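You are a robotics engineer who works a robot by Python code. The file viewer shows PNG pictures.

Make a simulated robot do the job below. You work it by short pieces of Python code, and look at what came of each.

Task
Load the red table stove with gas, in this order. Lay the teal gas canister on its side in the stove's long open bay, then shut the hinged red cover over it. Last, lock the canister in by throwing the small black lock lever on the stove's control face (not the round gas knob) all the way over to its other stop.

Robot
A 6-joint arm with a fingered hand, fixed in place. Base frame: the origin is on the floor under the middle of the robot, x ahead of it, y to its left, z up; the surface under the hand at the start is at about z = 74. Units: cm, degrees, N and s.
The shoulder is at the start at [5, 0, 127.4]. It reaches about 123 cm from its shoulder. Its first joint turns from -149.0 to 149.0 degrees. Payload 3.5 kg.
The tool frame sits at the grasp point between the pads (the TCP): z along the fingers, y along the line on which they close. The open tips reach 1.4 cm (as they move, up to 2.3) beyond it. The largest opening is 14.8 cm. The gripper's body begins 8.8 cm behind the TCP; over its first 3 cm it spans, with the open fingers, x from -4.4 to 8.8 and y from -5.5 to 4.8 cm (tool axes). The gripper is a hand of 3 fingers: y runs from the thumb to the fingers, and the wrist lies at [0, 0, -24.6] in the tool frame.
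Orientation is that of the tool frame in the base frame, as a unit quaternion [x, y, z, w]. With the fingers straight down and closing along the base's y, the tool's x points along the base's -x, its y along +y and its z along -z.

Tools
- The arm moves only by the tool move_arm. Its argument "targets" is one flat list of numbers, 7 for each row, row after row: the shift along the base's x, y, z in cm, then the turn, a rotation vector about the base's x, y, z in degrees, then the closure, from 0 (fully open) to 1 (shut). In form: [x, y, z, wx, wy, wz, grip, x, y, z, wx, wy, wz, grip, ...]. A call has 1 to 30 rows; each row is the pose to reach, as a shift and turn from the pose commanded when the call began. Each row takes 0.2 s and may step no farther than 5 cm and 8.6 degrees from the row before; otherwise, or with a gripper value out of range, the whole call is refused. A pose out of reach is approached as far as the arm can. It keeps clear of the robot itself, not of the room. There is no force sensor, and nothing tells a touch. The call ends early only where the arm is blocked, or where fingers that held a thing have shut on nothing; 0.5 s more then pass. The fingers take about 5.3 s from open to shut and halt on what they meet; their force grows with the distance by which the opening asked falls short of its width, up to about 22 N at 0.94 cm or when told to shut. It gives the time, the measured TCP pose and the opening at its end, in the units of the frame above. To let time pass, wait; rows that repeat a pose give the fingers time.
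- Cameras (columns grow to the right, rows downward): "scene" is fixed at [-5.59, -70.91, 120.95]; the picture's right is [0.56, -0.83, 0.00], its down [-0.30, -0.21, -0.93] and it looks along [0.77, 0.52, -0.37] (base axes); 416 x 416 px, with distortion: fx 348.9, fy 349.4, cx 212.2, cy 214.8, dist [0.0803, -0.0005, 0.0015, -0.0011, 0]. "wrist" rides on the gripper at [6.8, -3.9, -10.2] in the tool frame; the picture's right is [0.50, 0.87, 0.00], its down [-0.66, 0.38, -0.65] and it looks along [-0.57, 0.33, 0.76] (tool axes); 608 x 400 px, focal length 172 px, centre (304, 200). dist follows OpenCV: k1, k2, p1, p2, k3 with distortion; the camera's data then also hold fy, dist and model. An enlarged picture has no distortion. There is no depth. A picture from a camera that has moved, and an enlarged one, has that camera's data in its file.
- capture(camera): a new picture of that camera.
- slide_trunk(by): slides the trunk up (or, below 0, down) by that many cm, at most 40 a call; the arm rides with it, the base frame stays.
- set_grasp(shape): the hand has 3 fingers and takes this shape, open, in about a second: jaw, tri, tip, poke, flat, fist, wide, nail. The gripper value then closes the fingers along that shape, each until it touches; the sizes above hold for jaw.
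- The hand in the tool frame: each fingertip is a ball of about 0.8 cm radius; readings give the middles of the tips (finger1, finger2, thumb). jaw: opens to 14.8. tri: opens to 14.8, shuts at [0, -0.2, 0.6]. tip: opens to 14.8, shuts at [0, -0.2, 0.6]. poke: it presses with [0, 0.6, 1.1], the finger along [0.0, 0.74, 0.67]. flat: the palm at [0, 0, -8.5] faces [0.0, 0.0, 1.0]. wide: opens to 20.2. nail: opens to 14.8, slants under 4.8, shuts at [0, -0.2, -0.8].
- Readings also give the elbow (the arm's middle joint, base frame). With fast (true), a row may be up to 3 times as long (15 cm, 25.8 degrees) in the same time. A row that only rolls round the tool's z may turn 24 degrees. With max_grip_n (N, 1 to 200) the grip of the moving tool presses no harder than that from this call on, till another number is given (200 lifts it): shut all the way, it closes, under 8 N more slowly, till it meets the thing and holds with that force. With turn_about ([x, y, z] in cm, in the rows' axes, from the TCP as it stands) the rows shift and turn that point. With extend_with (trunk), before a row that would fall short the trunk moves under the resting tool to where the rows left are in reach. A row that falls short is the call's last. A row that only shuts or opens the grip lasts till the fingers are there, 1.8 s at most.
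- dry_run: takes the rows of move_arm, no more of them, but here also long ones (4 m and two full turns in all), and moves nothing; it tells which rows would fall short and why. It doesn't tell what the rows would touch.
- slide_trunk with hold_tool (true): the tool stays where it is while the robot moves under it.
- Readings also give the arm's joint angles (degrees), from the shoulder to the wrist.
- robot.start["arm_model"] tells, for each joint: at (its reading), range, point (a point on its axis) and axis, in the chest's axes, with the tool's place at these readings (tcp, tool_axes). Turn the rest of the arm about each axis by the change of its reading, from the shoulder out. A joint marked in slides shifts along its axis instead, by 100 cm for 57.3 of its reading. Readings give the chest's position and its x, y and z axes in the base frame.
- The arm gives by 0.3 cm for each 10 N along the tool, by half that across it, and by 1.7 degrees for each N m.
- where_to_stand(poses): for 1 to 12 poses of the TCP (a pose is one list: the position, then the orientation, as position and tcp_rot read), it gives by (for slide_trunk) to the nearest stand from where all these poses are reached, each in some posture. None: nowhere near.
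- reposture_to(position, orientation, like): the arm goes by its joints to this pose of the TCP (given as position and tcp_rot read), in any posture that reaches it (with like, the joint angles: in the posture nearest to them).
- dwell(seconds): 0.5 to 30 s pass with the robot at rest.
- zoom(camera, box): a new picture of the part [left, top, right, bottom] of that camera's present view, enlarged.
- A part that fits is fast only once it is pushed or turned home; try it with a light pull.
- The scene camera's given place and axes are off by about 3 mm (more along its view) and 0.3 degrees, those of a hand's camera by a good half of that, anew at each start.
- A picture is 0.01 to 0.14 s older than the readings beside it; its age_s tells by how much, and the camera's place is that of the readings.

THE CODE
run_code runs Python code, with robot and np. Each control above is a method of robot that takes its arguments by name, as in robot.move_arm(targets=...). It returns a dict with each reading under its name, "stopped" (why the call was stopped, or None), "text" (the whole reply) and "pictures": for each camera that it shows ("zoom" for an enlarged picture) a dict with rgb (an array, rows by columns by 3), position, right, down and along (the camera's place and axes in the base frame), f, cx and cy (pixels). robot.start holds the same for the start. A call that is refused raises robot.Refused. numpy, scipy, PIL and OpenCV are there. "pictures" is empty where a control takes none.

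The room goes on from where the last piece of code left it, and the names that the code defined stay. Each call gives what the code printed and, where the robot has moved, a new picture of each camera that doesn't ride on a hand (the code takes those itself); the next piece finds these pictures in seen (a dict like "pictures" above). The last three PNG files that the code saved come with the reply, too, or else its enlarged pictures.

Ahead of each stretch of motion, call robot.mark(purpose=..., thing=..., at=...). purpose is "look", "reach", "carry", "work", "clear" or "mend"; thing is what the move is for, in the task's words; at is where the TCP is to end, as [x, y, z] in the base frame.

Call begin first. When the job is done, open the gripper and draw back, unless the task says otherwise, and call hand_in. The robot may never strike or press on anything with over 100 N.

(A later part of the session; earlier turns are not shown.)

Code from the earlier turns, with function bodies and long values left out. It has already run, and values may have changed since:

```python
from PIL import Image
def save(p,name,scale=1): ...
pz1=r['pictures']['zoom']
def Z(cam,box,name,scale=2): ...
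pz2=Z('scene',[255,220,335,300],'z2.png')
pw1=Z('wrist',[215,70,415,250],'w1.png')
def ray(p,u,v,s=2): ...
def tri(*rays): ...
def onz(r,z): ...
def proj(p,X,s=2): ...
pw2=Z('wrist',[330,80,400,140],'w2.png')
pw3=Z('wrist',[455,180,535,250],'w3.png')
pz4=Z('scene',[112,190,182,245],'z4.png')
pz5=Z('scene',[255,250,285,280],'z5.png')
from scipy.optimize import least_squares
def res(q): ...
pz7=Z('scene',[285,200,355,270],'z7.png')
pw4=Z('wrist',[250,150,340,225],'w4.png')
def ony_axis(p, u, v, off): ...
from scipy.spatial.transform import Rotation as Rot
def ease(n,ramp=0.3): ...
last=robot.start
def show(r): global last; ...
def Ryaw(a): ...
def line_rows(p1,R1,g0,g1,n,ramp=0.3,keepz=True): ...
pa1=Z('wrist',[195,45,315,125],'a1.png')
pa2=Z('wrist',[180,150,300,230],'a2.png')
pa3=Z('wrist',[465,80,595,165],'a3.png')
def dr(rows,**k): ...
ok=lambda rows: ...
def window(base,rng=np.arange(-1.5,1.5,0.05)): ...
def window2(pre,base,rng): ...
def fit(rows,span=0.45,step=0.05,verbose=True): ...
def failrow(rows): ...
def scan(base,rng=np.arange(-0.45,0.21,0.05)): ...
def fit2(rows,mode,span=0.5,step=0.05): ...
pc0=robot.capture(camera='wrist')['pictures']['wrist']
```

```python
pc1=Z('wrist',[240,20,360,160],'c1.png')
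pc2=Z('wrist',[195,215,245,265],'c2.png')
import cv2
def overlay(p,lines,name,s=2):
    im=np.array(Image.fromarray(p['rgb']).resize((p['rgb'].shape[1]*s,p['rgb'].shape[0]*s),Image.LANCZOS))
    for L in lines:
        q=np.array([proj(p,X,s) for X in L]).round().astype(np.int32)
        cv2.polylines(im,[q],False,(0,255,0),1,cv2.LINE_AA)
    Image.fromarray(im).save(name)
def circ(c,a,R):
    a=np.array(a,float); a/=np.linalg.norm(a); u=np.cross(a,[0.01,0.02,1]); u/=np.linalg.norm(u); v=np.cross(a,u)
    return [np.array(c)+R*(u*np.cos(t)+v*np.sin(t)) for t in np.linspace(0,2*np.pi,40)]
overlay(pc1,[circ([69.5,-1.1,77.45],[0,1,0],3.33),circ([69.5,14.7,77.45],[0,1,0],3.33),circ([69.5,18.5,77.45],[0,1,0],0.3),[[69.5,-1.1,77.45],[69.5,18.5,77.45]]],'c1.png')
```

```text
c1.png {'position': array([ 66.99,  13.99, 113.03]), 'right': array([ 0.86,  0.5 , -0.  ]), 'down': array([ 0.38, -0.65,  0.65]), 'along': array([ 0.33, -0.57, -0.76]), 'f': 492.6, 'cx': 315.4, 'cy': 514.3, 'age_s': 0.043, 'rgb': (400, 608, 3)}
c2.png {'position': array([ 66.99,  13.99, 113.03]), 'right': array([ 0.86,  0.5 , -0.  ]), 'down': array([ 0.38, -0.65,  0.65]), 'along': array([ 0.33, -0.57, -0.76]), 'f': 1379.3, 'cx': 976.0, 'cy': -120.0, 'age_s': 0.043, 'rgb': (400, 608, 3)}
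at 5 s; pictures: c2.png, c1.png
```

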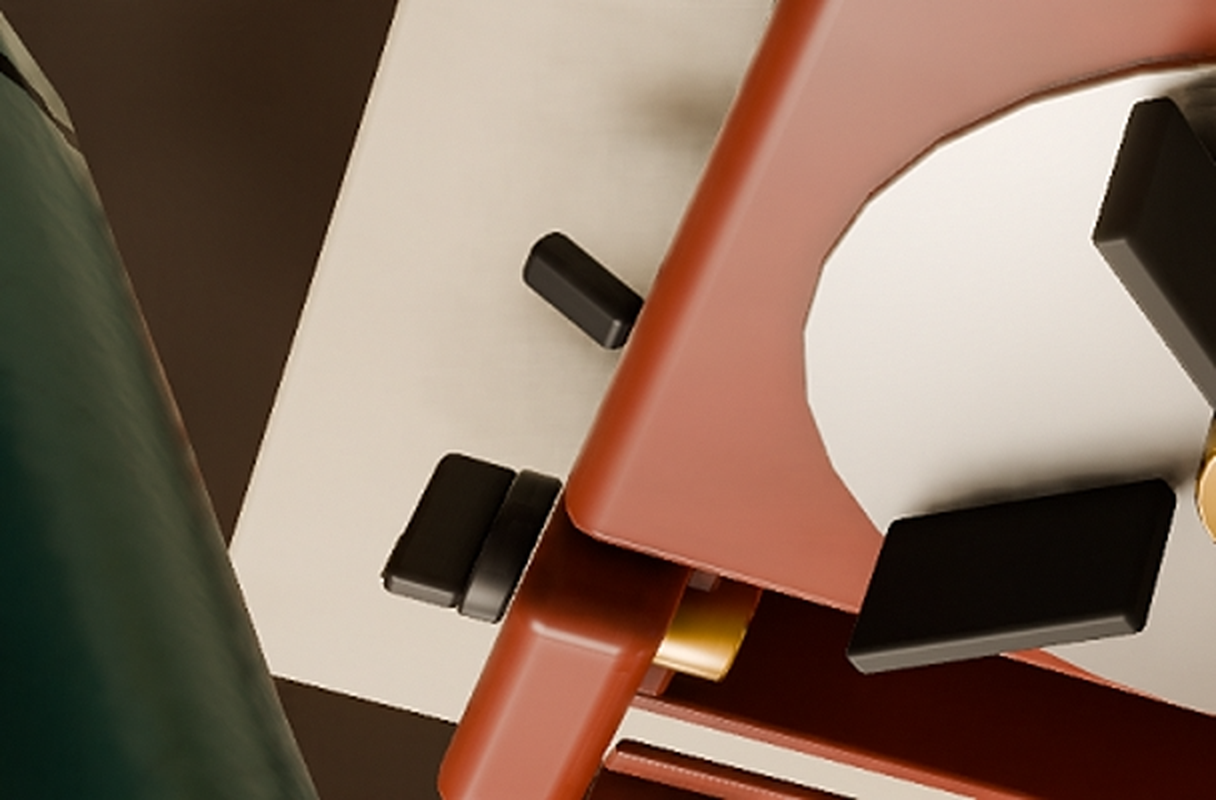

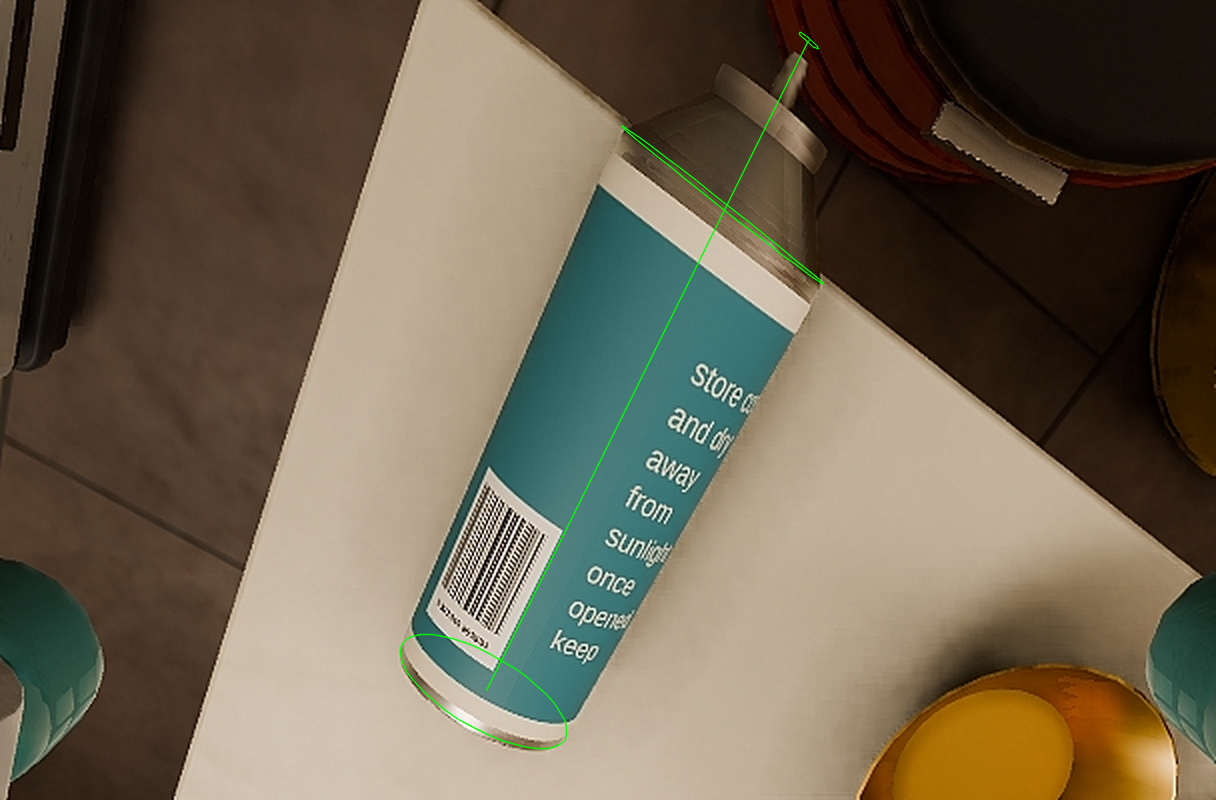

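```python
robot.mark(purpose='reach',thing='teal gas canister',at=[70.8,7.35,79.2])
r=robot.slide_trunk(by=-23.55); show(r); print(r['text'])
pd0=robot.capture(camera='wrist')['pictures']['wrist']
overlay(pd0,[circ([69.5,-1.1,77.45],[0,1,0],3.33),circ([69.5,14.7,77.45],[0,1,0],3.33),circ([69.5,18.15,77.45],[0,1,0],0.3)],'d0.png')
pd1=Z('scene',[100,160,190,250],'d1.png')
```

```text
stopped None | t 8.5 pos [70.77, 7.31, 79.27] rot [0.706, 0.709, -0.001, -0.001] w 13.41 
 tips [[6.47, 3.81, 0.55], [-6.54, 3.83, 0.64], [-0.12, -7.46, 0.59]] 
 tips world [[74.55, 13.8, 78.71], [74.63, 0.79, 78.62], [63.31, 7.16, 78.7]] 
 joints [-6.3, 0.0, 4.7, 8.0, 0.0, -90.2, 6.1] chest [0.06, 0.09, 103.69]
t: 8.5
position: [70.77, 7.31, 79.27]
tcp_rot: [0.706, 0.709, -0.001, -0.001]
grip_width: 13.41
shape: jaw
fingertips: [[6.47, 3.81, 0.55], [-6.54, 3.83, 0.64], [-0.12, -7.46, 0.59]]
joint angles: [-6.3, 0.0, 4.7, 8.0, 0.0, -90.2, 6.1]
elbow: [60.94, 6.36, 103.74]
trunk travel left (down, up): [-55.3, 41.7]
chest position: [0.06, 0.09, 103.69]
chest axes: [[1.0, 0.0, 0.0], [0.0, 1.0, -0.0001], [0.0, 0.0001, 1.0]]
d1.png {'position': array([ -5.59, -70.91, 120.95]), 'right': array([ 0.56, -0.83,  0.  ]), 'down': array([-0.3 , -0.21, -0.93]), 'along': array([ 0.77,  0.52, -0.37]), 'f': 1617.4, 'cx': 517.0, 'cy': 253.1, 'age_s': 0.044, 'rgb': (416, 416, 3)}
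at 9 s; pictures: scene, d0.png, d1.png
```

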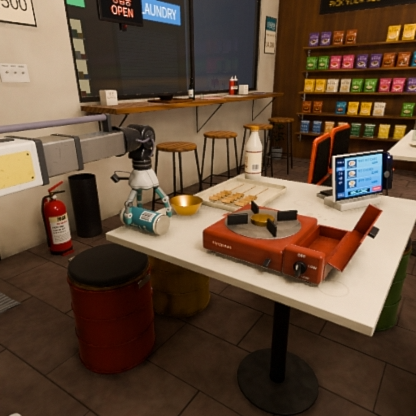

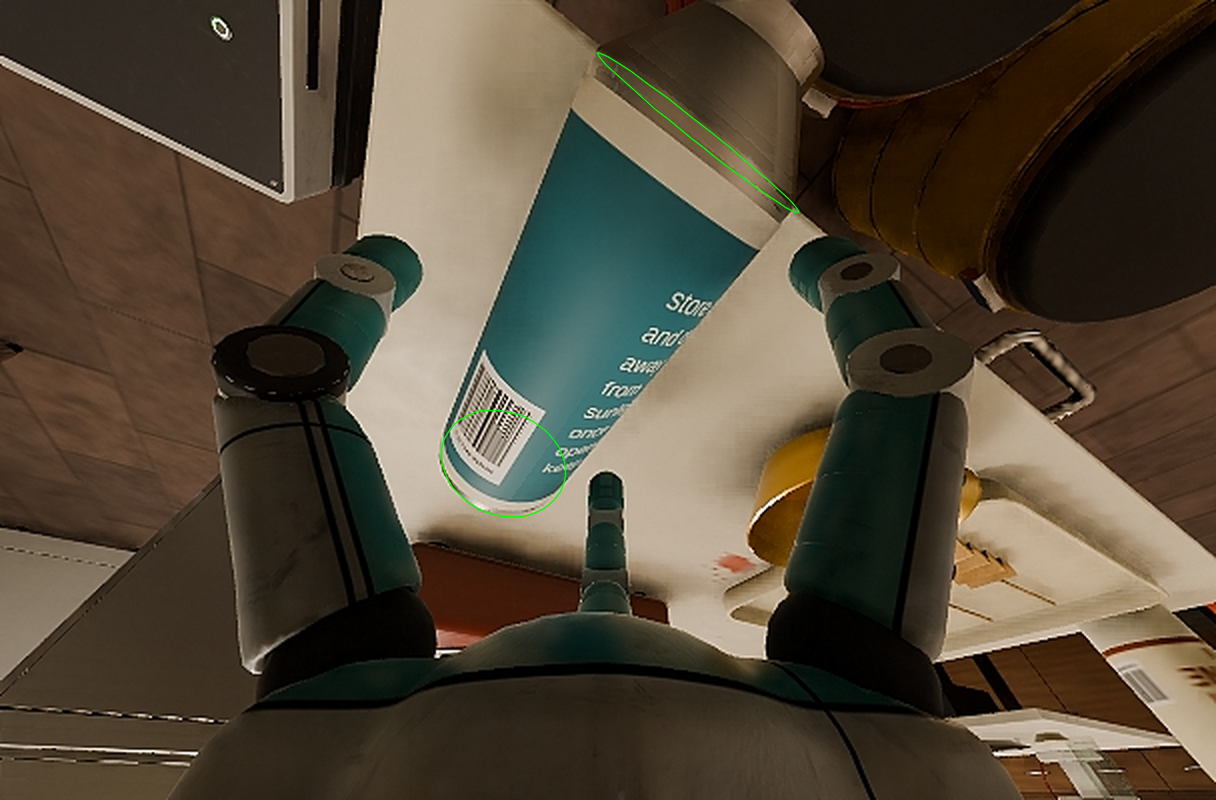

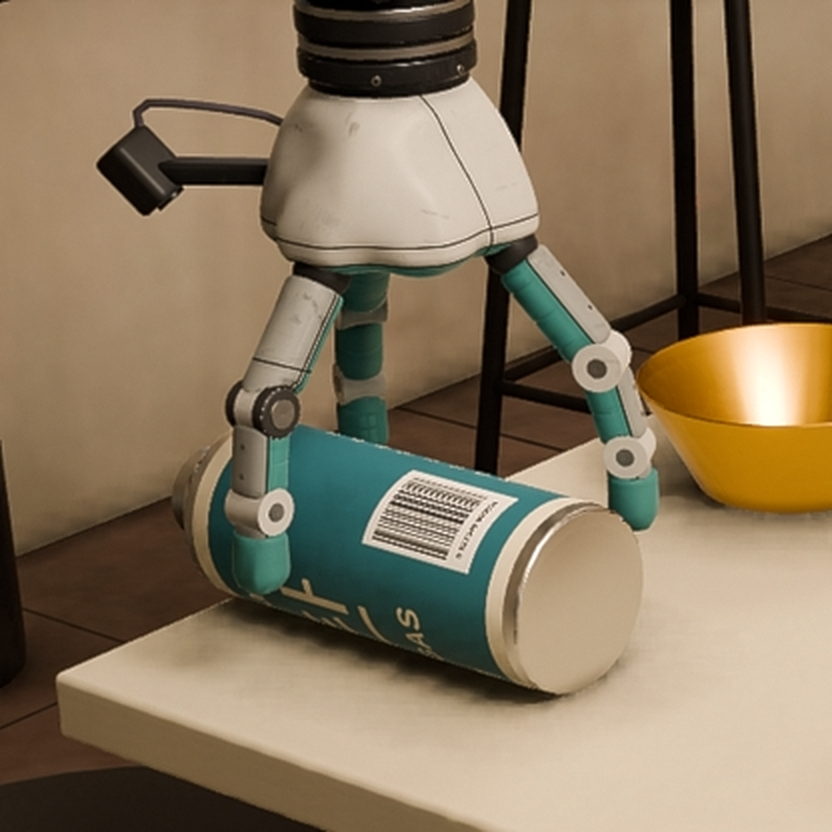

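```python
robot.mark(purpose='reach',thing='teal gas canister',at=[70.8,7.3,79.3])
r=robot.move_arm(targets=[0,0,0,0,0,0,0.42, 0,0,0,0,0,0,0.6]); show(r); print(r['text'])
pe0=robot.capture(camera='wrist')['pictures']['wrist']
overlay(pe0,[circ([69.5,-1.1,77.45],[0,1,0],3.33),circ([69.5,14.7,77.45],[0,1,0],3.33),circ([69.5,18.15,77.45],[0,1,0],0.3)],'e0.png')
pe1=Z('scene',[100,160,190,250],'e1.png')
```

```text
stopped None | t 11.6 pos [70.76, 7.27, 79.33] rot [0.706, 0.709, 0.0, 0.0] w 6.34 
 tips [[1.49, 2.16, 0.09], [-1.44, 2.14, 0.13], [0.01, -4.9, 0.53]] 
 tips world [[72.91, 8.77, 79.24], [72.91, 5.84, 79.2], [65.86, 7.26, 78.8]] 
 joints [-6.3, 0.0, 4.8, 8.0, 0.0, -90.1, 6.1] chest [0.01, 0.08, 103.74]
t: 11.6
position: [70.76, 7.27, 79.33]
tcp_rot: [0.706, 0.709, 0.0, 0.0]
grip_width: 6.34
shape: jaw
fingertips: [[1.49, 2.16, 0.09], [-1.44, 2.14, 0.13], [0.01, -4.9, 0.53]]
joint angles: [-6.3, 0.0, 4.8, 8.0, 0.0, -90.1, 6.1]
elbow: [61.04, 6.17, 103.81]
joints allow a turn about the tool's z of: [160.0, -170.0]
trunk travel left (down, up): [-55.3, 41.7]
chest position: [0.01, 0.08, 103.74]
chest axes: [[1.0, 0.0, 0.0006], [0.0, 1.0, 0.0], [-0.0006, 0.0, 1.0]]
e1.png {'position': array([ -5.59, -70.91, 120.95]), 'right': array([ 0.56, -0.83,  0.  ]), 'down': array([-0.3 , -0.21, -0.93]), 'along': array([ 0.77,  0.52, -0.37]), 'f': 1617.4, 'cx': 517.0, 'cy': 253.1, 'age_s': 0.033, 'rgb': (416, 416, 3)}
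at 12 s; pictures: scene, e0.png, e1.png
```

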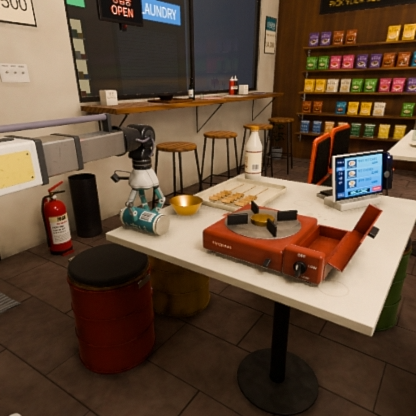

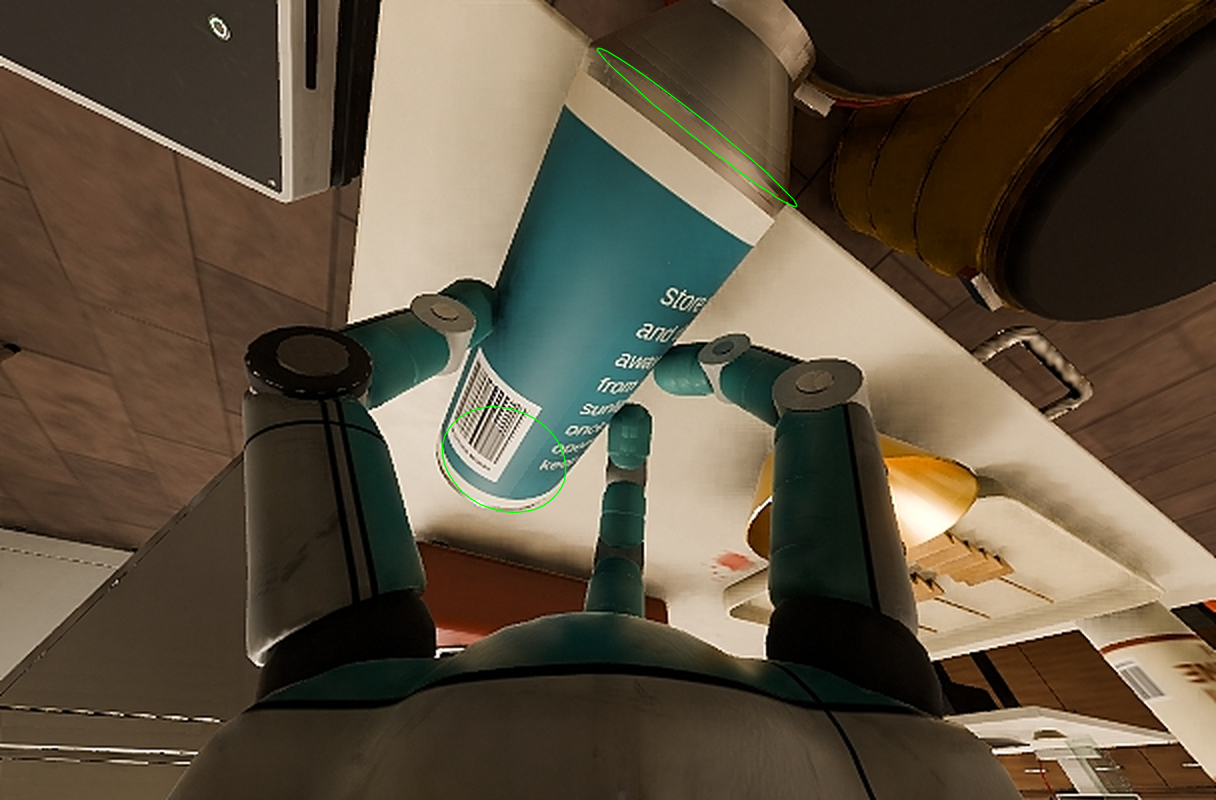

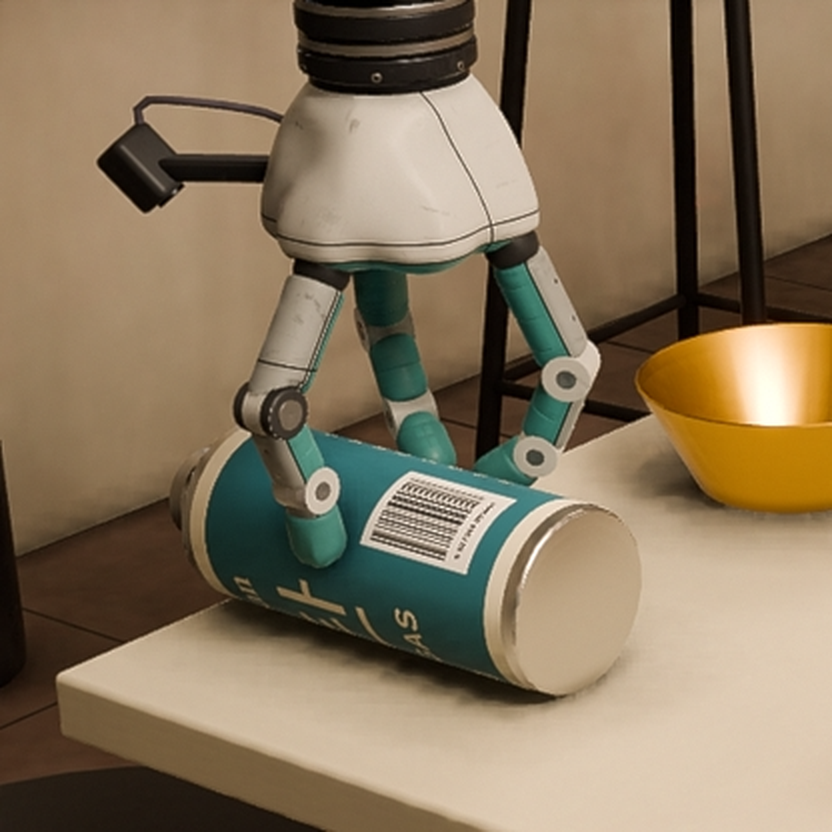

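```python
robot.mark(purpose='carry',thing='teal gas canister',at=[83.0,-46.3,81.7])
r=robot.slide_trunk(by=2.0); show(r)
pf0=robot.capture(camera='wrist')['pictures']['wrist']
dz=r['position'][2]-79.33
overlay(pf0,[circ([69.35,-1.1,77.45+dz],[0,1,0],3.33),circ([69.35,14.7,77.45+dz],[0,1,0],3.33)],'f0.png')
pf1=Z('scene',[100,160,190,250],'f1.png')
```

```text
stopped None | t 12.6 pos [70.88, 7.22, 81.3] rot [0.706, 0.709, -0.001, -0.001] w 5.18 
 tips [[2.53, 1.54, 0.44], [-2.58, 1.52, 0.51], [-0.01, -3.49, 0.63]] 
 tips world [[72.41, 9.76, 80.86], [72.41, 4.65, 80.79], [67.39, 7.2, 80.68]] 
 joints [-6.3, 0.0, 4.8, 8.0, 0.1, -90.1, 6.1] chest [0.07, -0.03, 105.86]
f1.png {'position': array([ -5.59, -70.91, 120.95]), 'right': array([ 0.56, -0.83,  0.  ]), 'down': array([-0.3 , -0.21, -0.93]), 'along': array([ 0.77,  0.52, -0.37]), 'f': 1617.4, 'cx': 517.0, 'cy': 253.1, 'age_s': 0.043, 'rgb': (416, 416, 3)}
at 13 s; pictures: scene, f0.png, f1.png
```

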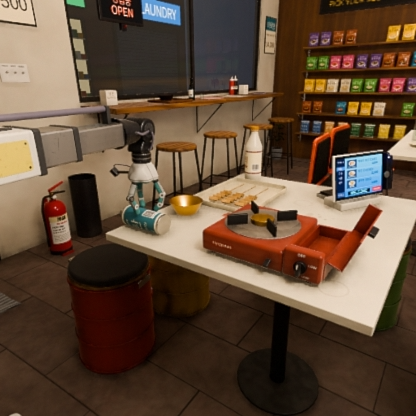

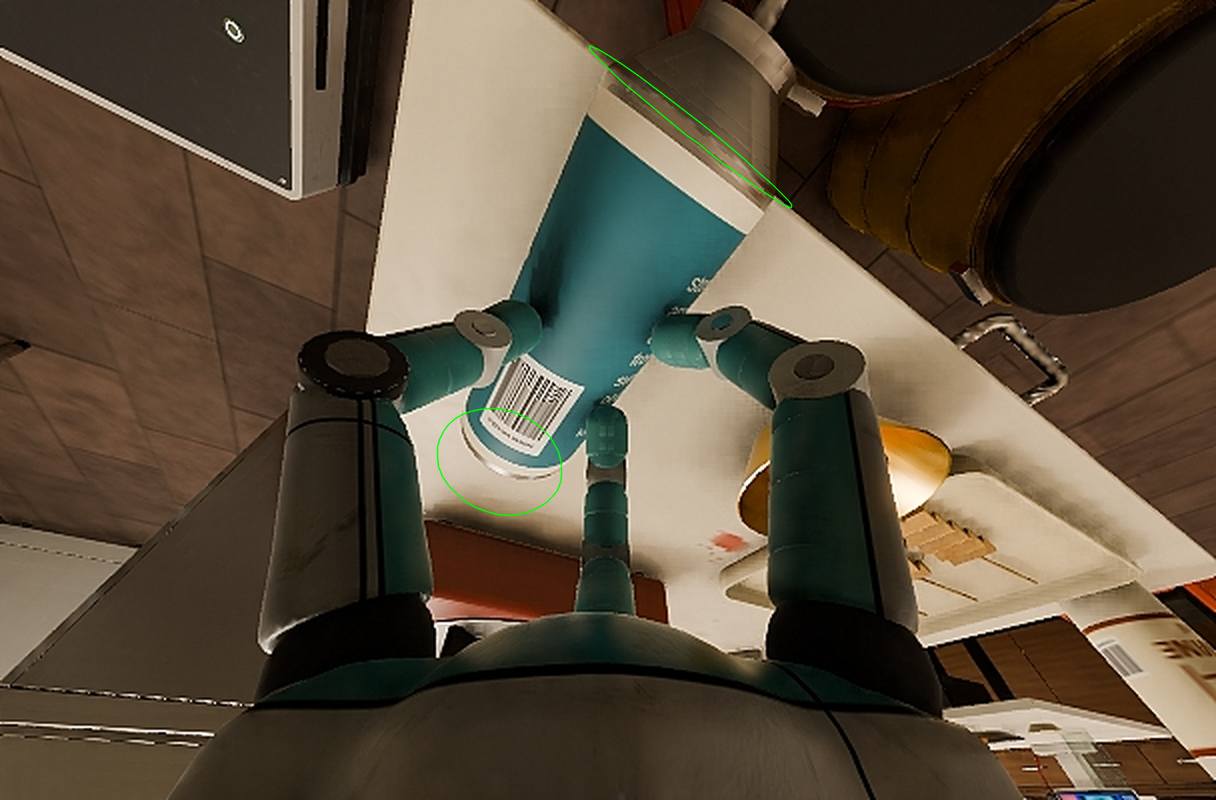

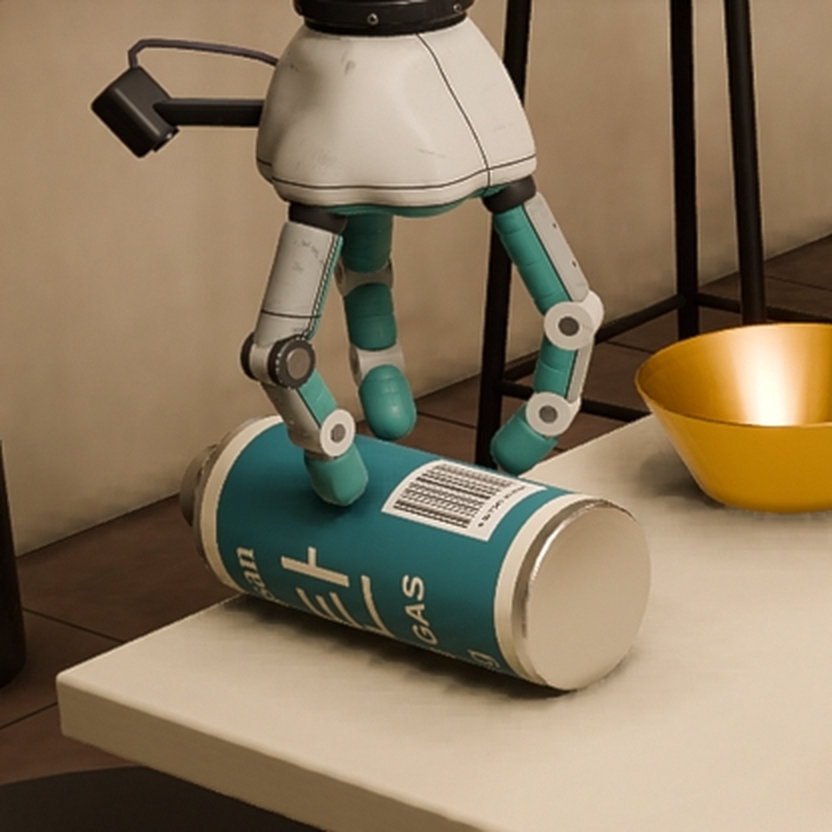

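```python
r=robot.capture(camera='wrist'); pg0=r['pictures']['wrist']; print(r['text'])
overlay(pg0,[circ([70.3,-1.1,77.45],[0,1,0],3.33),circ([70.3,14.7,77.45],[0,1,0],3.33)],'g0.png')
pg1=Z('scene',[100,160,190,250],'g1.png')
overlay(pg1,[circ([70.3,-1.1,77.45],[0,1,0],3.33),circ([70.3,14.7,77.45],[0,1,0],3.33)],'g1.png')
```

```text
taken
g1.png {'position': array([ -5.59, -70.91, 120.95]), 'right': array([ 0.56, -0.83,  0.  ]), 'down': array([-0.3 , -0.21, -0.93]), 'along': array([ 0.77,  0.52, -0.37]), 'f': 1617.4, 'cx': 517.0, 'cy': 253.1, 'age_s': 0.043, 'rgb': (416, 416, 3)}
at 13 s; pictures: g0.png, g1.png
```

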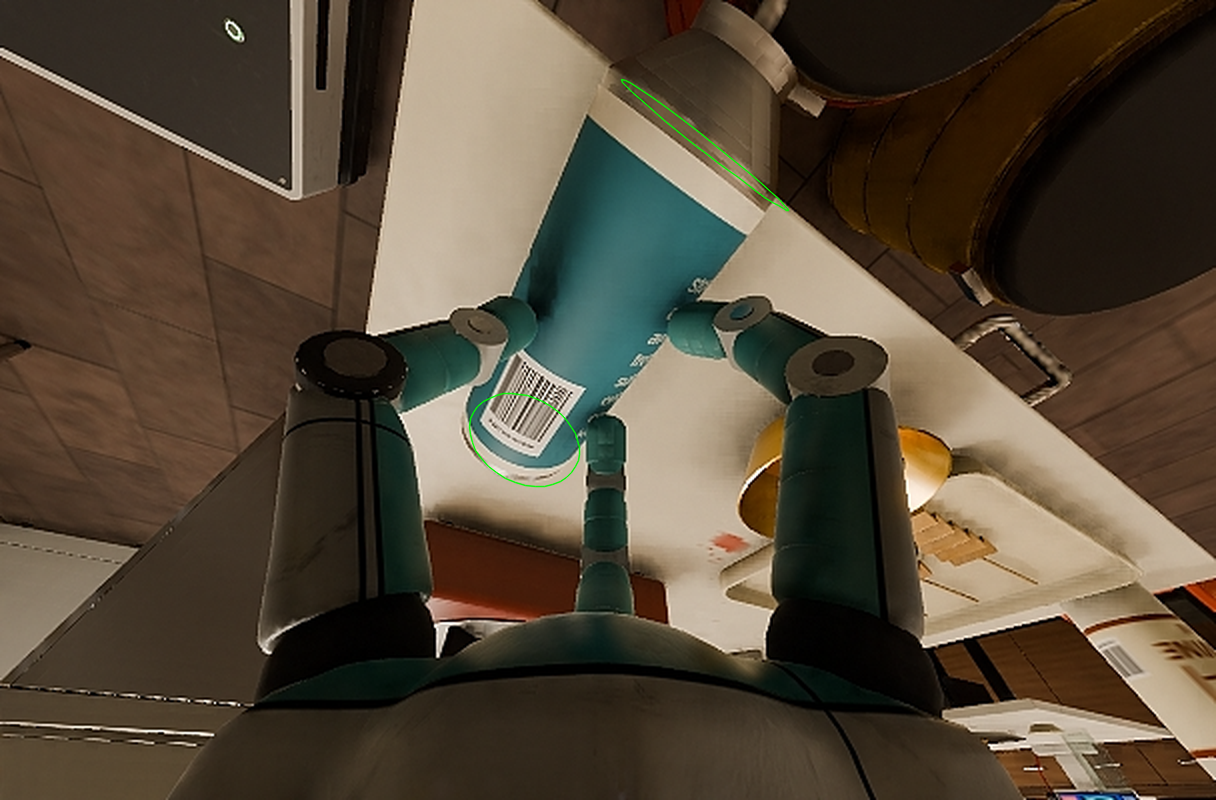

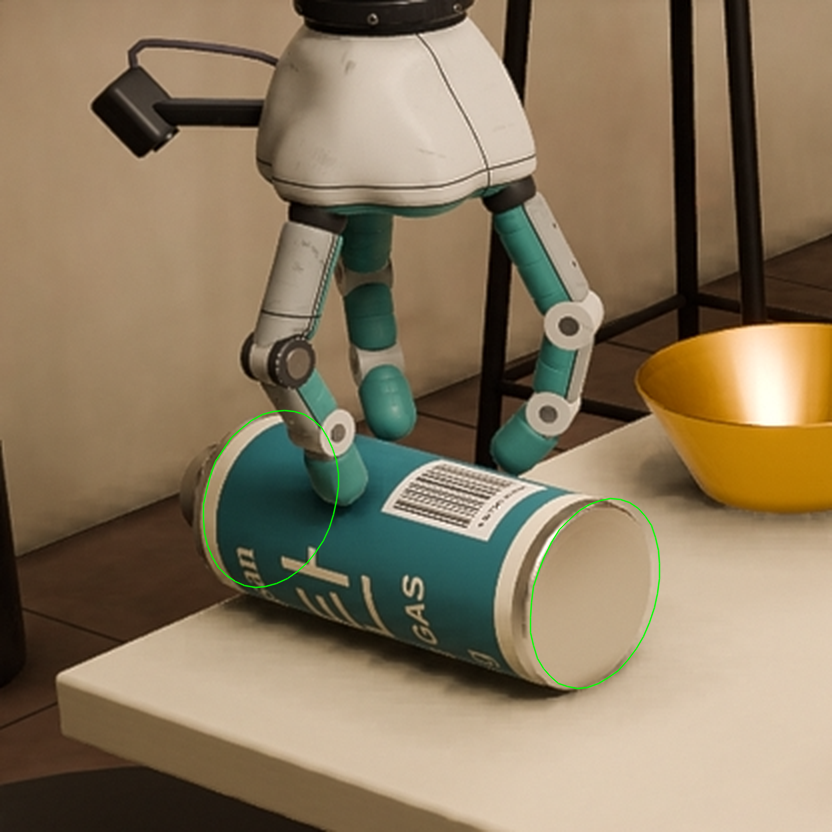

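```python
robot.mark(purpose='mend',thing='teal gas canister',at=[71.35,7.4,77.5])
r=robot.move_arm(targets=[0.5,0.15,0,0,0,0,0.45, 0.5,0.15,0,0,0,0,0.17]); show(r); print([l for l in r['text'].split('\n') if 'reach' in l])
if r['grip_width']>11.5:
    r=robot.slide_trunk(by=77.45-r['position'][2]); show(r)
ph0=robot.capture(camera='wrist')['pictures']['wrist']
overlay(ph0,[circ([70.0,-1.0,77.45],[0,1,0],3.33),circ([70.0,14.8,77.45],[0,1,0],3.33)],'h0.png')
```

```text
stopped None | t 14.4 pos [71.34, 7.55, 81.21] rot [0.705, 0.709, -0.002, -0.001] w 12.24 
 tips [[5.9, 3.36, 0.7], [-5.92, 3.42, 0.58], [-0.01, -7.02, 0.58]] 
 tips world [[74.66, 13.47, 80.49], [74.79, 1.65, 80.62], [64.32, 7.5, 80.66]] 
 joints [-6.4, 0.0, 4.9, 8.2, 0.0, -90.2, 6.2] chest [0.07, -0.03, 105.86]
[]
stopped None | t 15.5 pos [71.34, 7.56, 77.42] rot [0.705, 0.709, -0.002, -0.001] w 12.31 
 tips [[5.9, 3.36, 0.7], [-5.92, 3.42, 0.58], [0.0, -6.94, 0.6]] 
 tips world [[74.66, 13.48, 76.7], [74.79, 1.66, 76.83], [64.4, 7.52, 76.85]] 
 joints [-6.4, 0.0, 4.9, 8.2, 0.0, -90.2, 6.2] chest [-0.06, 0.03, 102.15]
at 16 s; pictures: scene, h0.png
```

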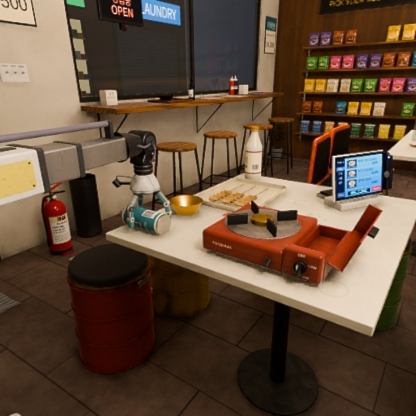

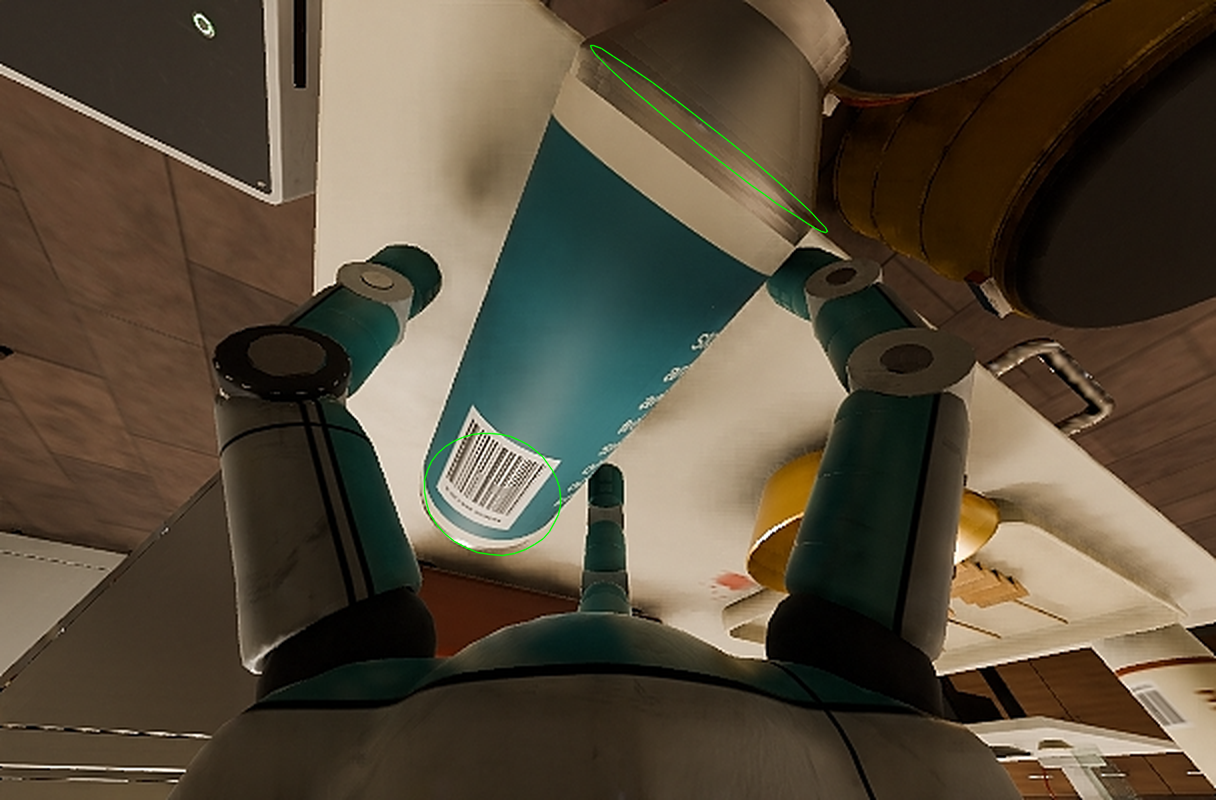

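```python
robot.mark(purpose='mend',thing='teal gas canister',at=[71.35,7.5,77.4])
r=robot.move_arm(targets=[0,0,0,0,0,0,0.42, 0,0,0,0,0,0,0.58]); show(r)
pi0=robot.capture(camera='wrist')['pictures']['wrist']
overlay(pi0,[circ([69.85,-1.0,77.45],[0,1,0],3.33),circ([69.85,14.8,77.45],[0,1,0],3.33)],'i0.png')
pi1=Z('scene',[100,160,190,250],'i1.png')
```

```text
stopped None | t 17.4 pos [71.35, 7.56, 77.41] rot [0.705, 0.709, -0.001, 0.0] w 6.99 
 tips [[1.83, 2.12, 0.24], [-1.88, 2.04, 0.23], [-0.07, -5.28, 0.51]] 
 tips world [[73.46, 9.4, 77.16], [73.4, 5.69, 77.18], [66.07, 7.46, 76.91]] 
 joints [-6.4, 0.0, 4.9, 8.2, 0.0, -90.1, 6.2] chest [-0.04, 0.03, 102.15]
i1.png {'position': array([ -5.59, -70.91, 120.95]), 'right': array([ 0.56, -0.83,  0.  ]), 'down': array([-0.3 , -0.21, -0.93]), 'along': array([ 0.77,  0.52, -0.37]), 'f': 1617.4, 'cx': 517.0, 'cy': 253.1, 'age_s': 0.036, 'rgb': (416, 416, 3)}
at 17 s; pictures: scene, i0.png, i1.png
```

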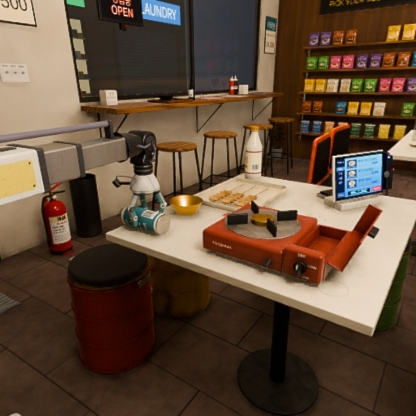

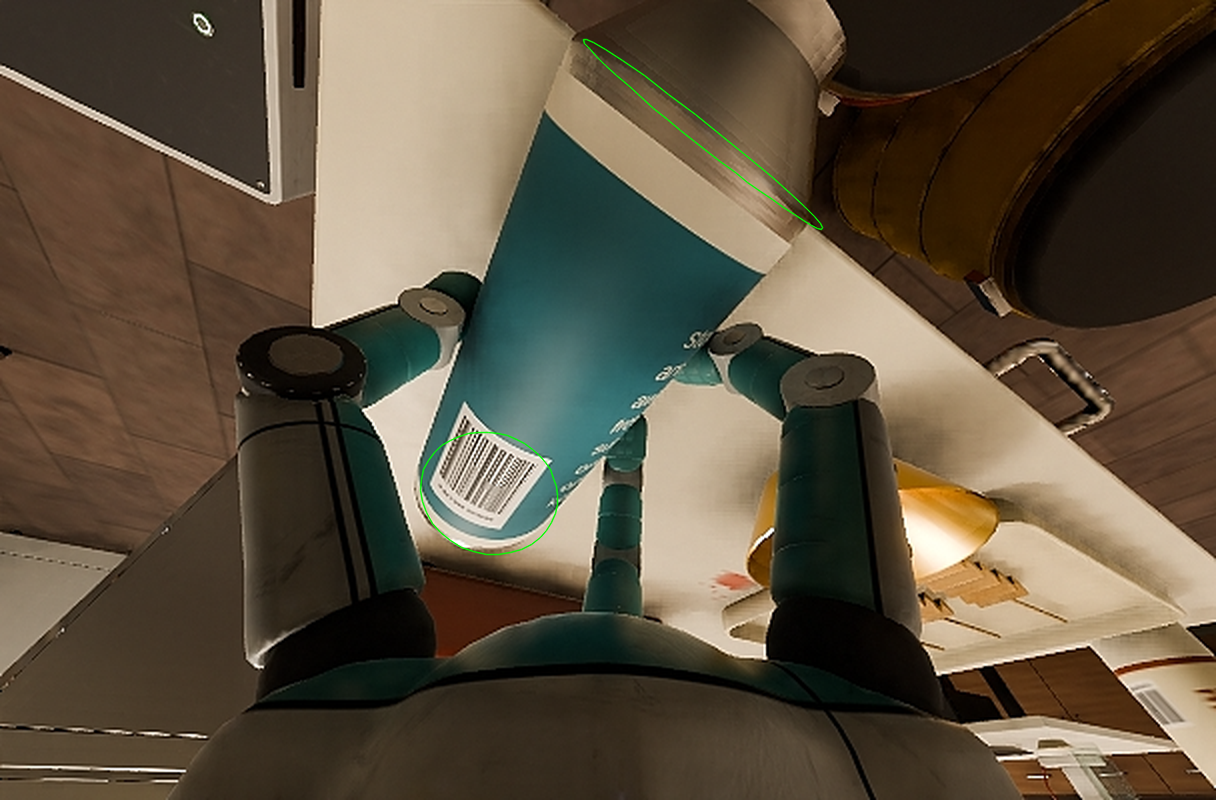

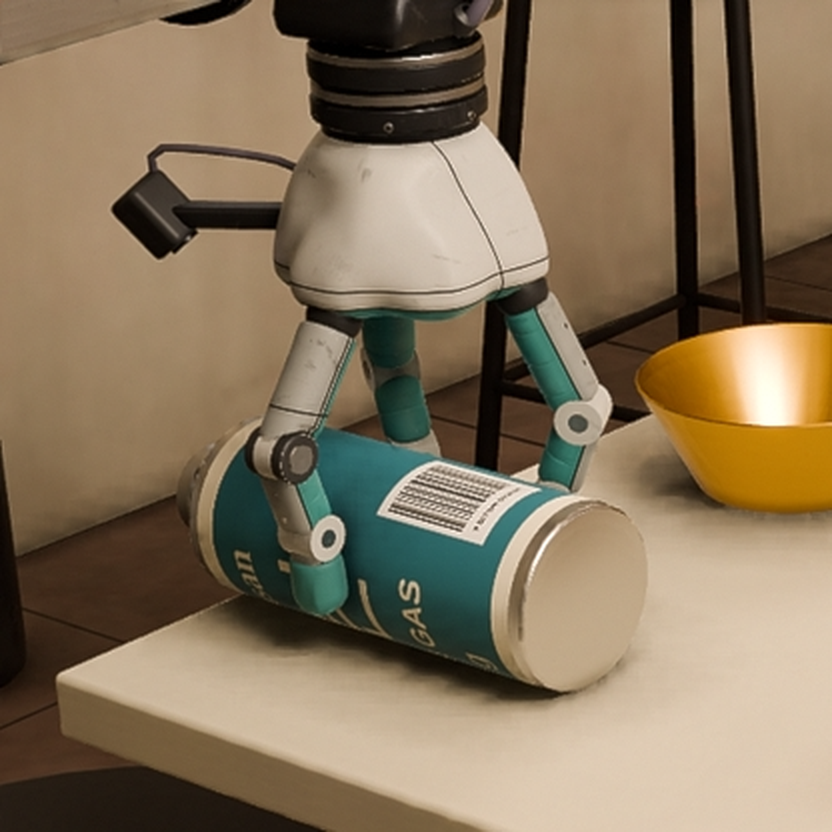

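```python
robot.mark(purpose='carry',thing='teal gas canister',at=[83.0,-46.2,80.8])
r=robot.slide_trunk(by=13.5); show(r)
pj0=robot.capture(camera='wrist')['pictures']['wrist']
dz=r['position'][2]-77.41
overlay(pj0,[circ([69.75,-1.0,77.45+dz],[0,1,0],3.33),circ([69.75,14.8,77.45+dz],[0,1,0],3.33)],'j0.png')
pj1=Z('scene',[95,125,185,215],'j1.png')
overlay(pj1,[circ([69.75,-1.0,77.45+dz],[0,1,0],3.33),circ([69.75,14.8,77.45+dz],[0,1,0],3.33)],'j1.png')
```

```text
stopped None | t 19.5 pos [71.43, 7.51, 91.0] rot [0.705, 0.709, -0.001, 0.0] w 6.98 
 tips [[1.83, 2.12, 0.24], [-1.88, 2.04, 0.23], [-0.01, -5.47, 0.56]] 
 tips world [[73.54, 9.35, 90.75], [73.48, 5.64, 90.77], [65.96, 7.47, 90.45]] 
 joints [-6.4, 0.0, 4.9, 8.2, 0.0, -90.1, 6.2] chest [0.04, 0.02, 115.6]
j1.png {'position': array([ -5.59, -70.91, 120.95]), 'right': array([ 0.56, -0.83,  0.  ]), 'down': array([-0.3 , -0.21, -0.93]), 'along': array([ 0.77,  0.52, -0.37]), 'f': 1623.2, 'cx': 540.7, 'cy': 415.2, 'age_s': 0.023, 'rgb': (416, 416, 3)}
at 19 s; pictures: scene, j0.png, j1.png
```

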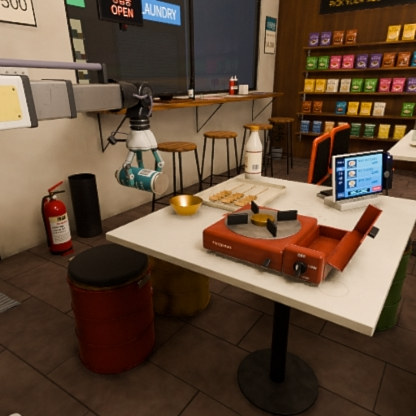

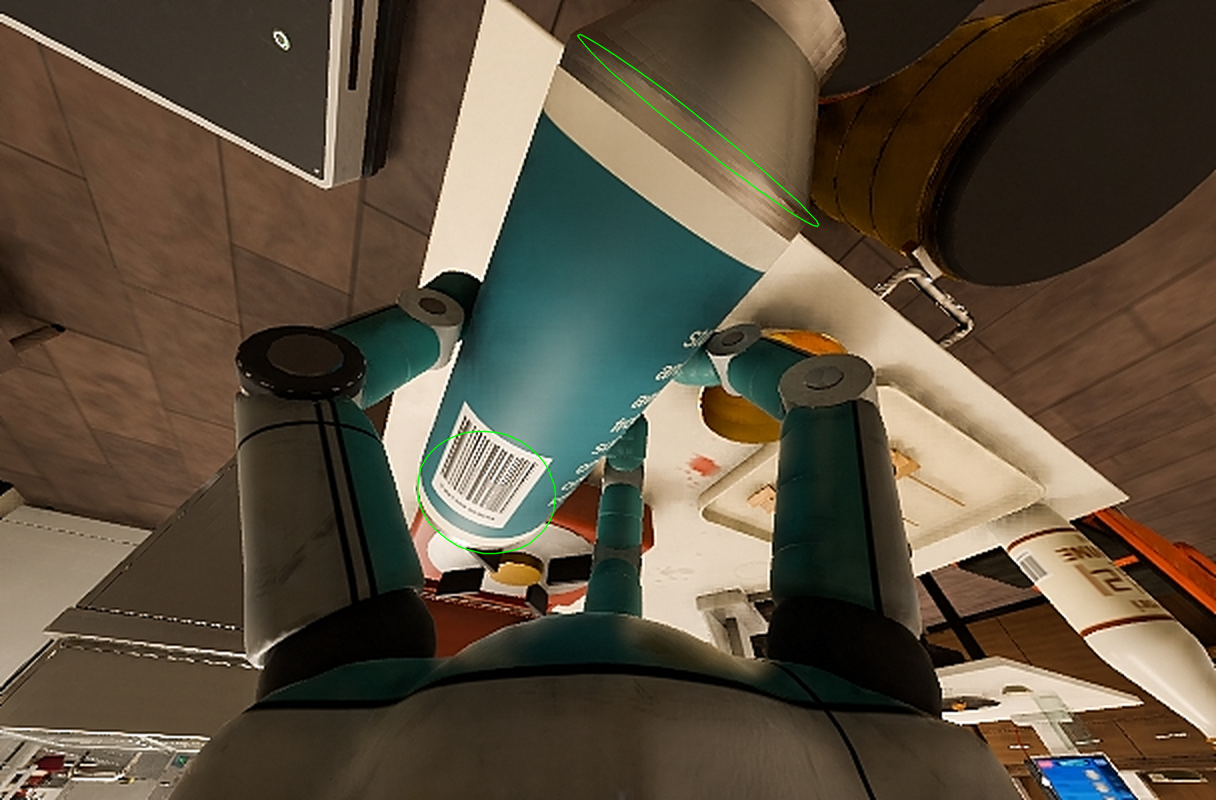

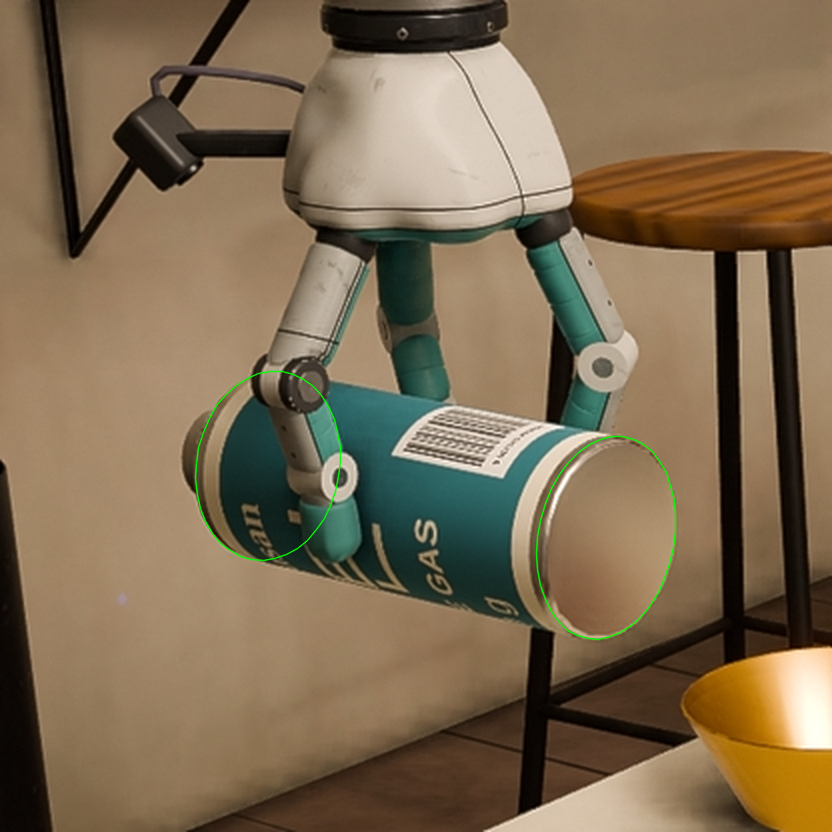

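```python
from scipy.ndimage import map_coordinates
def refine_edge(p,u,v,nx,ny,s=2,L=8):
    im=p['rgb'].astype(float); ts=np.arange(-L,L+0.01,0.25)
    us=(u+ts*nx)/s-0.5; vs=(v+ts*ny)/s-0.5
    prof=np.stack([map_coordinates(im[...,c],[vs,us],order=1) for c in range(3)],1)
    g=np.linalg.norm(prof[8:]-prof[:-8],axis=1); t=ts[4:-4][np.argmax(g)]
    return u+t*nx,v+t*ny
Lp=[refine_edge(pj0,u,v,1,0.35) for u,v in [(537,125),(525,160),(510,200),(495,242),(446,385),(435,415)]]
Rp=[refine_edge(pj0,u,v,0.78,0.62) for u,v in [(755,280),(742,296),(728,313),(665,388),(650,405)]]
print(np.round(Lp,1),np.round(Rp,1))
Rt=Rot.from_quat(last['tcp_rot']); Pt=np.array(last['position'])
def resc(q,R):
    c=np.array([0,q[0],q[1]]); a=np.array([1,q[2],q[3]]); a/=np.linalg.norm(a); out=[]
    for u,v in Lp+Rp:
        o,d=ray(pj0,u,v); o=Rt.inv().apply(o-Pt); d=Rt.inv().apply(d)
        n=np.cross(d,a); n/=np.linalg.norm(n); out.append(abs((c-o)@n)-R)
    return out
for R in [3.25,3.3,3.35]:
    s=least_squares(resc,[-1.7,0,0,0],args=(R,)); print(R,s.x[:2],np.degrees(s.x[2:]),np.abs(s.fun).max())
# bay lines from the two wrist views
for z in [79.1,79.5]:
    print('z',z)
    print(' outer wall inner edge: w1',onz(ray(pw1,602,178),z),onz(ray(pw4,578,0),z),onz(ray(pw4,297,494),z),' a',onz(ray(pa1,255,542),z),onz(ray(pa1,300,795),z),onz(ray(pa2,503,0),z),onz(ray(pa2,604,488),z))
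    print(' inner wall inner edge: w1',onz(ray(pw2,385,735),z),onz(ray(pw4,1055,0),z),onz(ray(pw4,587,615),z),' a',onz(ray(pa1,714,590),z),onz(ray(pa1,727,795),z),onz(ray(pa2,887,0),z),onz(ray(pa2,907,500),z))
    print(' far wall inner edge',onz(ray(pw4,303,494),z),onz(ray(pw4,583,610),z),onz(ray(pa2,610,486),z),onz(ray(pa2,903,503),z))
print('socket',*tri(ray(pw2,108,668),ray(pa1,488,646),ray(pc2,722,678)))
```

```text
[[536.  124.6]
 [524.  159.6]
 [510.  200. ]
 [496.  242.4]
 [446.8 385.3]
 [436.  415.4]] [[757.3 281.9]
 [744.  297.6]
 [729.2 313.9]
 [664.  387.2]
 [649.  404.2]]
3.25 [-1.88 -0.17] [ 0.1  -0.73] 0.007897107951690074
3.3 [-1.85 -0.02] [ 0.1  -0.73] 0.00801860194593429
3.35 [-1.82  0.13] [ 0.1  -0.73] 0.00814009591366105
z 79.1
 outer wall inner edge: w1 [ 69.68 -51.6   79.1 ] [ 78.32 -51.43  79.1 ] [ 92.77 -51.49  79.1 ]  a [ 70.11 -51.24  79.1 ] [ 74.33 -51.36  79.1 ] [ 79.43 -51.34  79.1 ] [ 92.81 -51.31  79.1 ]
 inner wall inner edge: w1 [ 70.08 -43.33  79.1 ] [ 73.67 -43.39  79.1 ] [ 92.82 -43.64  79.1 ]  a [ 70.16 -43.39  79.1 ] [ 73.62 -43.34  79.1 ] [ 78.73 -43.4   79.1 ] [ 92.54 -43.53  79.1 ]
 far wall inner edge [ 92.7  -51.37  79.1 ] [ 92.72 -43.81  79.1 ] [ 92.72 -51.15  79.1 ] [ 92.65 -43.64  79.1 ]
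z 79.5
 outer wall inner edge: w1 [ 69.61 -51.66  79.5 ] [ 78.15 -51.5   79.5 ] [ 92.43 -51.56  79.5 ]  a [ 70.03 -51.08  79.5 ] [ 74.19 -51.2   79.5 ] [ 79.23 -51.18  79.5 ] [ 92.45 -51.15  79.5 ]
 inner wall inner edge: w1 [ 70.01 -43.49  79.5 ] [ 73.55 -43.55  79.5 ] [ 92.48 -43.8   79.5 ]  a [ 70.07 -43.32  79.5 ] [ 73.49 -43.27  79.5 ] [ 78.54 -43.33  79.5 ] [ 92.18 -43.46  79.5 ]
 far wall inner edge [ 92.36 -51.43  79.5 ] [ 92.38 -43.96  79.5 ] [ 92.37 -50.99  79.5 ] [ 92.29 -43.57  79.5 ]
socket [ 71.17 -47.47  80.08] [0.21, 0.28, 0.16]
at 19 s; pictures: none, as the robot has not moved
```

```python
def findz(x,y,z,R):
    g=[zz for zz in z+np.arange(-0.4,0.41,0.05) if robot.where_to_stand(poses=[[x,y,float(zz)]+R.as_quat().tolist()])['text'].strip()=='by: 0.0']
    print('z ok',np.round(g,2)); return float(np.mean(g))
def like_for(x,y,yaw):
    j1=-np.degrees(np.arctan2(y,x-5)); rr=np.hypot(x-5,y); e=23.1+(rr-84.3)/1.745
    return [float(j1),0,float(e/2-1.8),float(e/2+1.8),0,-90,float(-90-yaw-j1)]
z=findz(82.75,-45.85,91.0,Ryaw(0))
robot.mark(purpose='carry',thing='teal gas canister',at=[82.75,-45.85,80.7])
r=robot.reposture_to(position=[82.75,-45.85,z],orientation=Ryaw(-0.2).as_quat().tolist(),like=like_for(82.75,-45.85,0)); show(r)
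def can_lines(r):
    Rt=Rot.from_quat(r['tcp_rot']); Pt=np.array(r['position']); a=Rt.apply([1,0,-0.01])
    c=Pt+Rt.apply([0,-1.85,0]); print('can centre',c,'bottom',c-8.55*a,'tip',c+10.75*a)
    return [circ(c-8.55*a,a,3.3),circ(c+7.25*a,a,3.3),circ(c+10.75*a,a,0.3)]
bay=[[[69.8,-51.38,79.3],[92.6,-51.38,79.3],[92.6,-43.5,79.3],[69.8,-43.4,79.3],[69.8,-51.38,79.3]],circ([71.15,-47.45,79.7],[1,0,0],1.1)]
pk0=robot.capture(camera='wrist')['pictures']['wrist']
overlay(pk0,can_lines(r)+bay,'k0.png')
pk1=Z('scene',[270,160,400,290],'k1.png'); overlay(pk1,can_lines(r)+bay,'k1.png')
```

```text
z ok [90.85 90.9  90.95 91.   91.05 91.1 ]
stopped None | t 23.1 pos [82.8, -45.98, 91.05] rot [0.002, 1.0, 0.0, -0.002] w 6.98 
 tips [[1.83, 2.12, 0.24], [-1.88, 2.04, 0.23], [-0.01, -5.47, 0.56]] 
 tips world [[80.98, -43.85, 90.82], [84.69, -43.95, 90.81], [82.79, -51.45, 90.49]] 
 joints [30.5, 0.0, 11.9, 14.7, -0.1, -90.3, -120.3] chest [0.15, -0.04, 115.71]
can centre [ 82.79 -47.83  91.05] bottom [ 91.34 -47.86  90.93] tip [ 72.04 -47.79  91.2 ]
k1.png {'position': array([ -5.59, -70.91, 120.95]), 'right': array([ 0.56, -0.83,  0.  ]), 'down': array([-0.3 , -0.21, -0.93]), 'along': array([ 0.77,  0.52, -0.37]), 'f': 1123.8, 'cx': -181.0, 'cy': 175.6, 'age_s': 0.043, 'rgb': (416, 416, 3)}
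can centre [ 82.79 -47.83  91.05] bottom [ 91.34 -47.86  90.93] tip [ 72.04 -47.79  91.2 ]
at 23 s; pictures: scene, k0.png, k1.png
```

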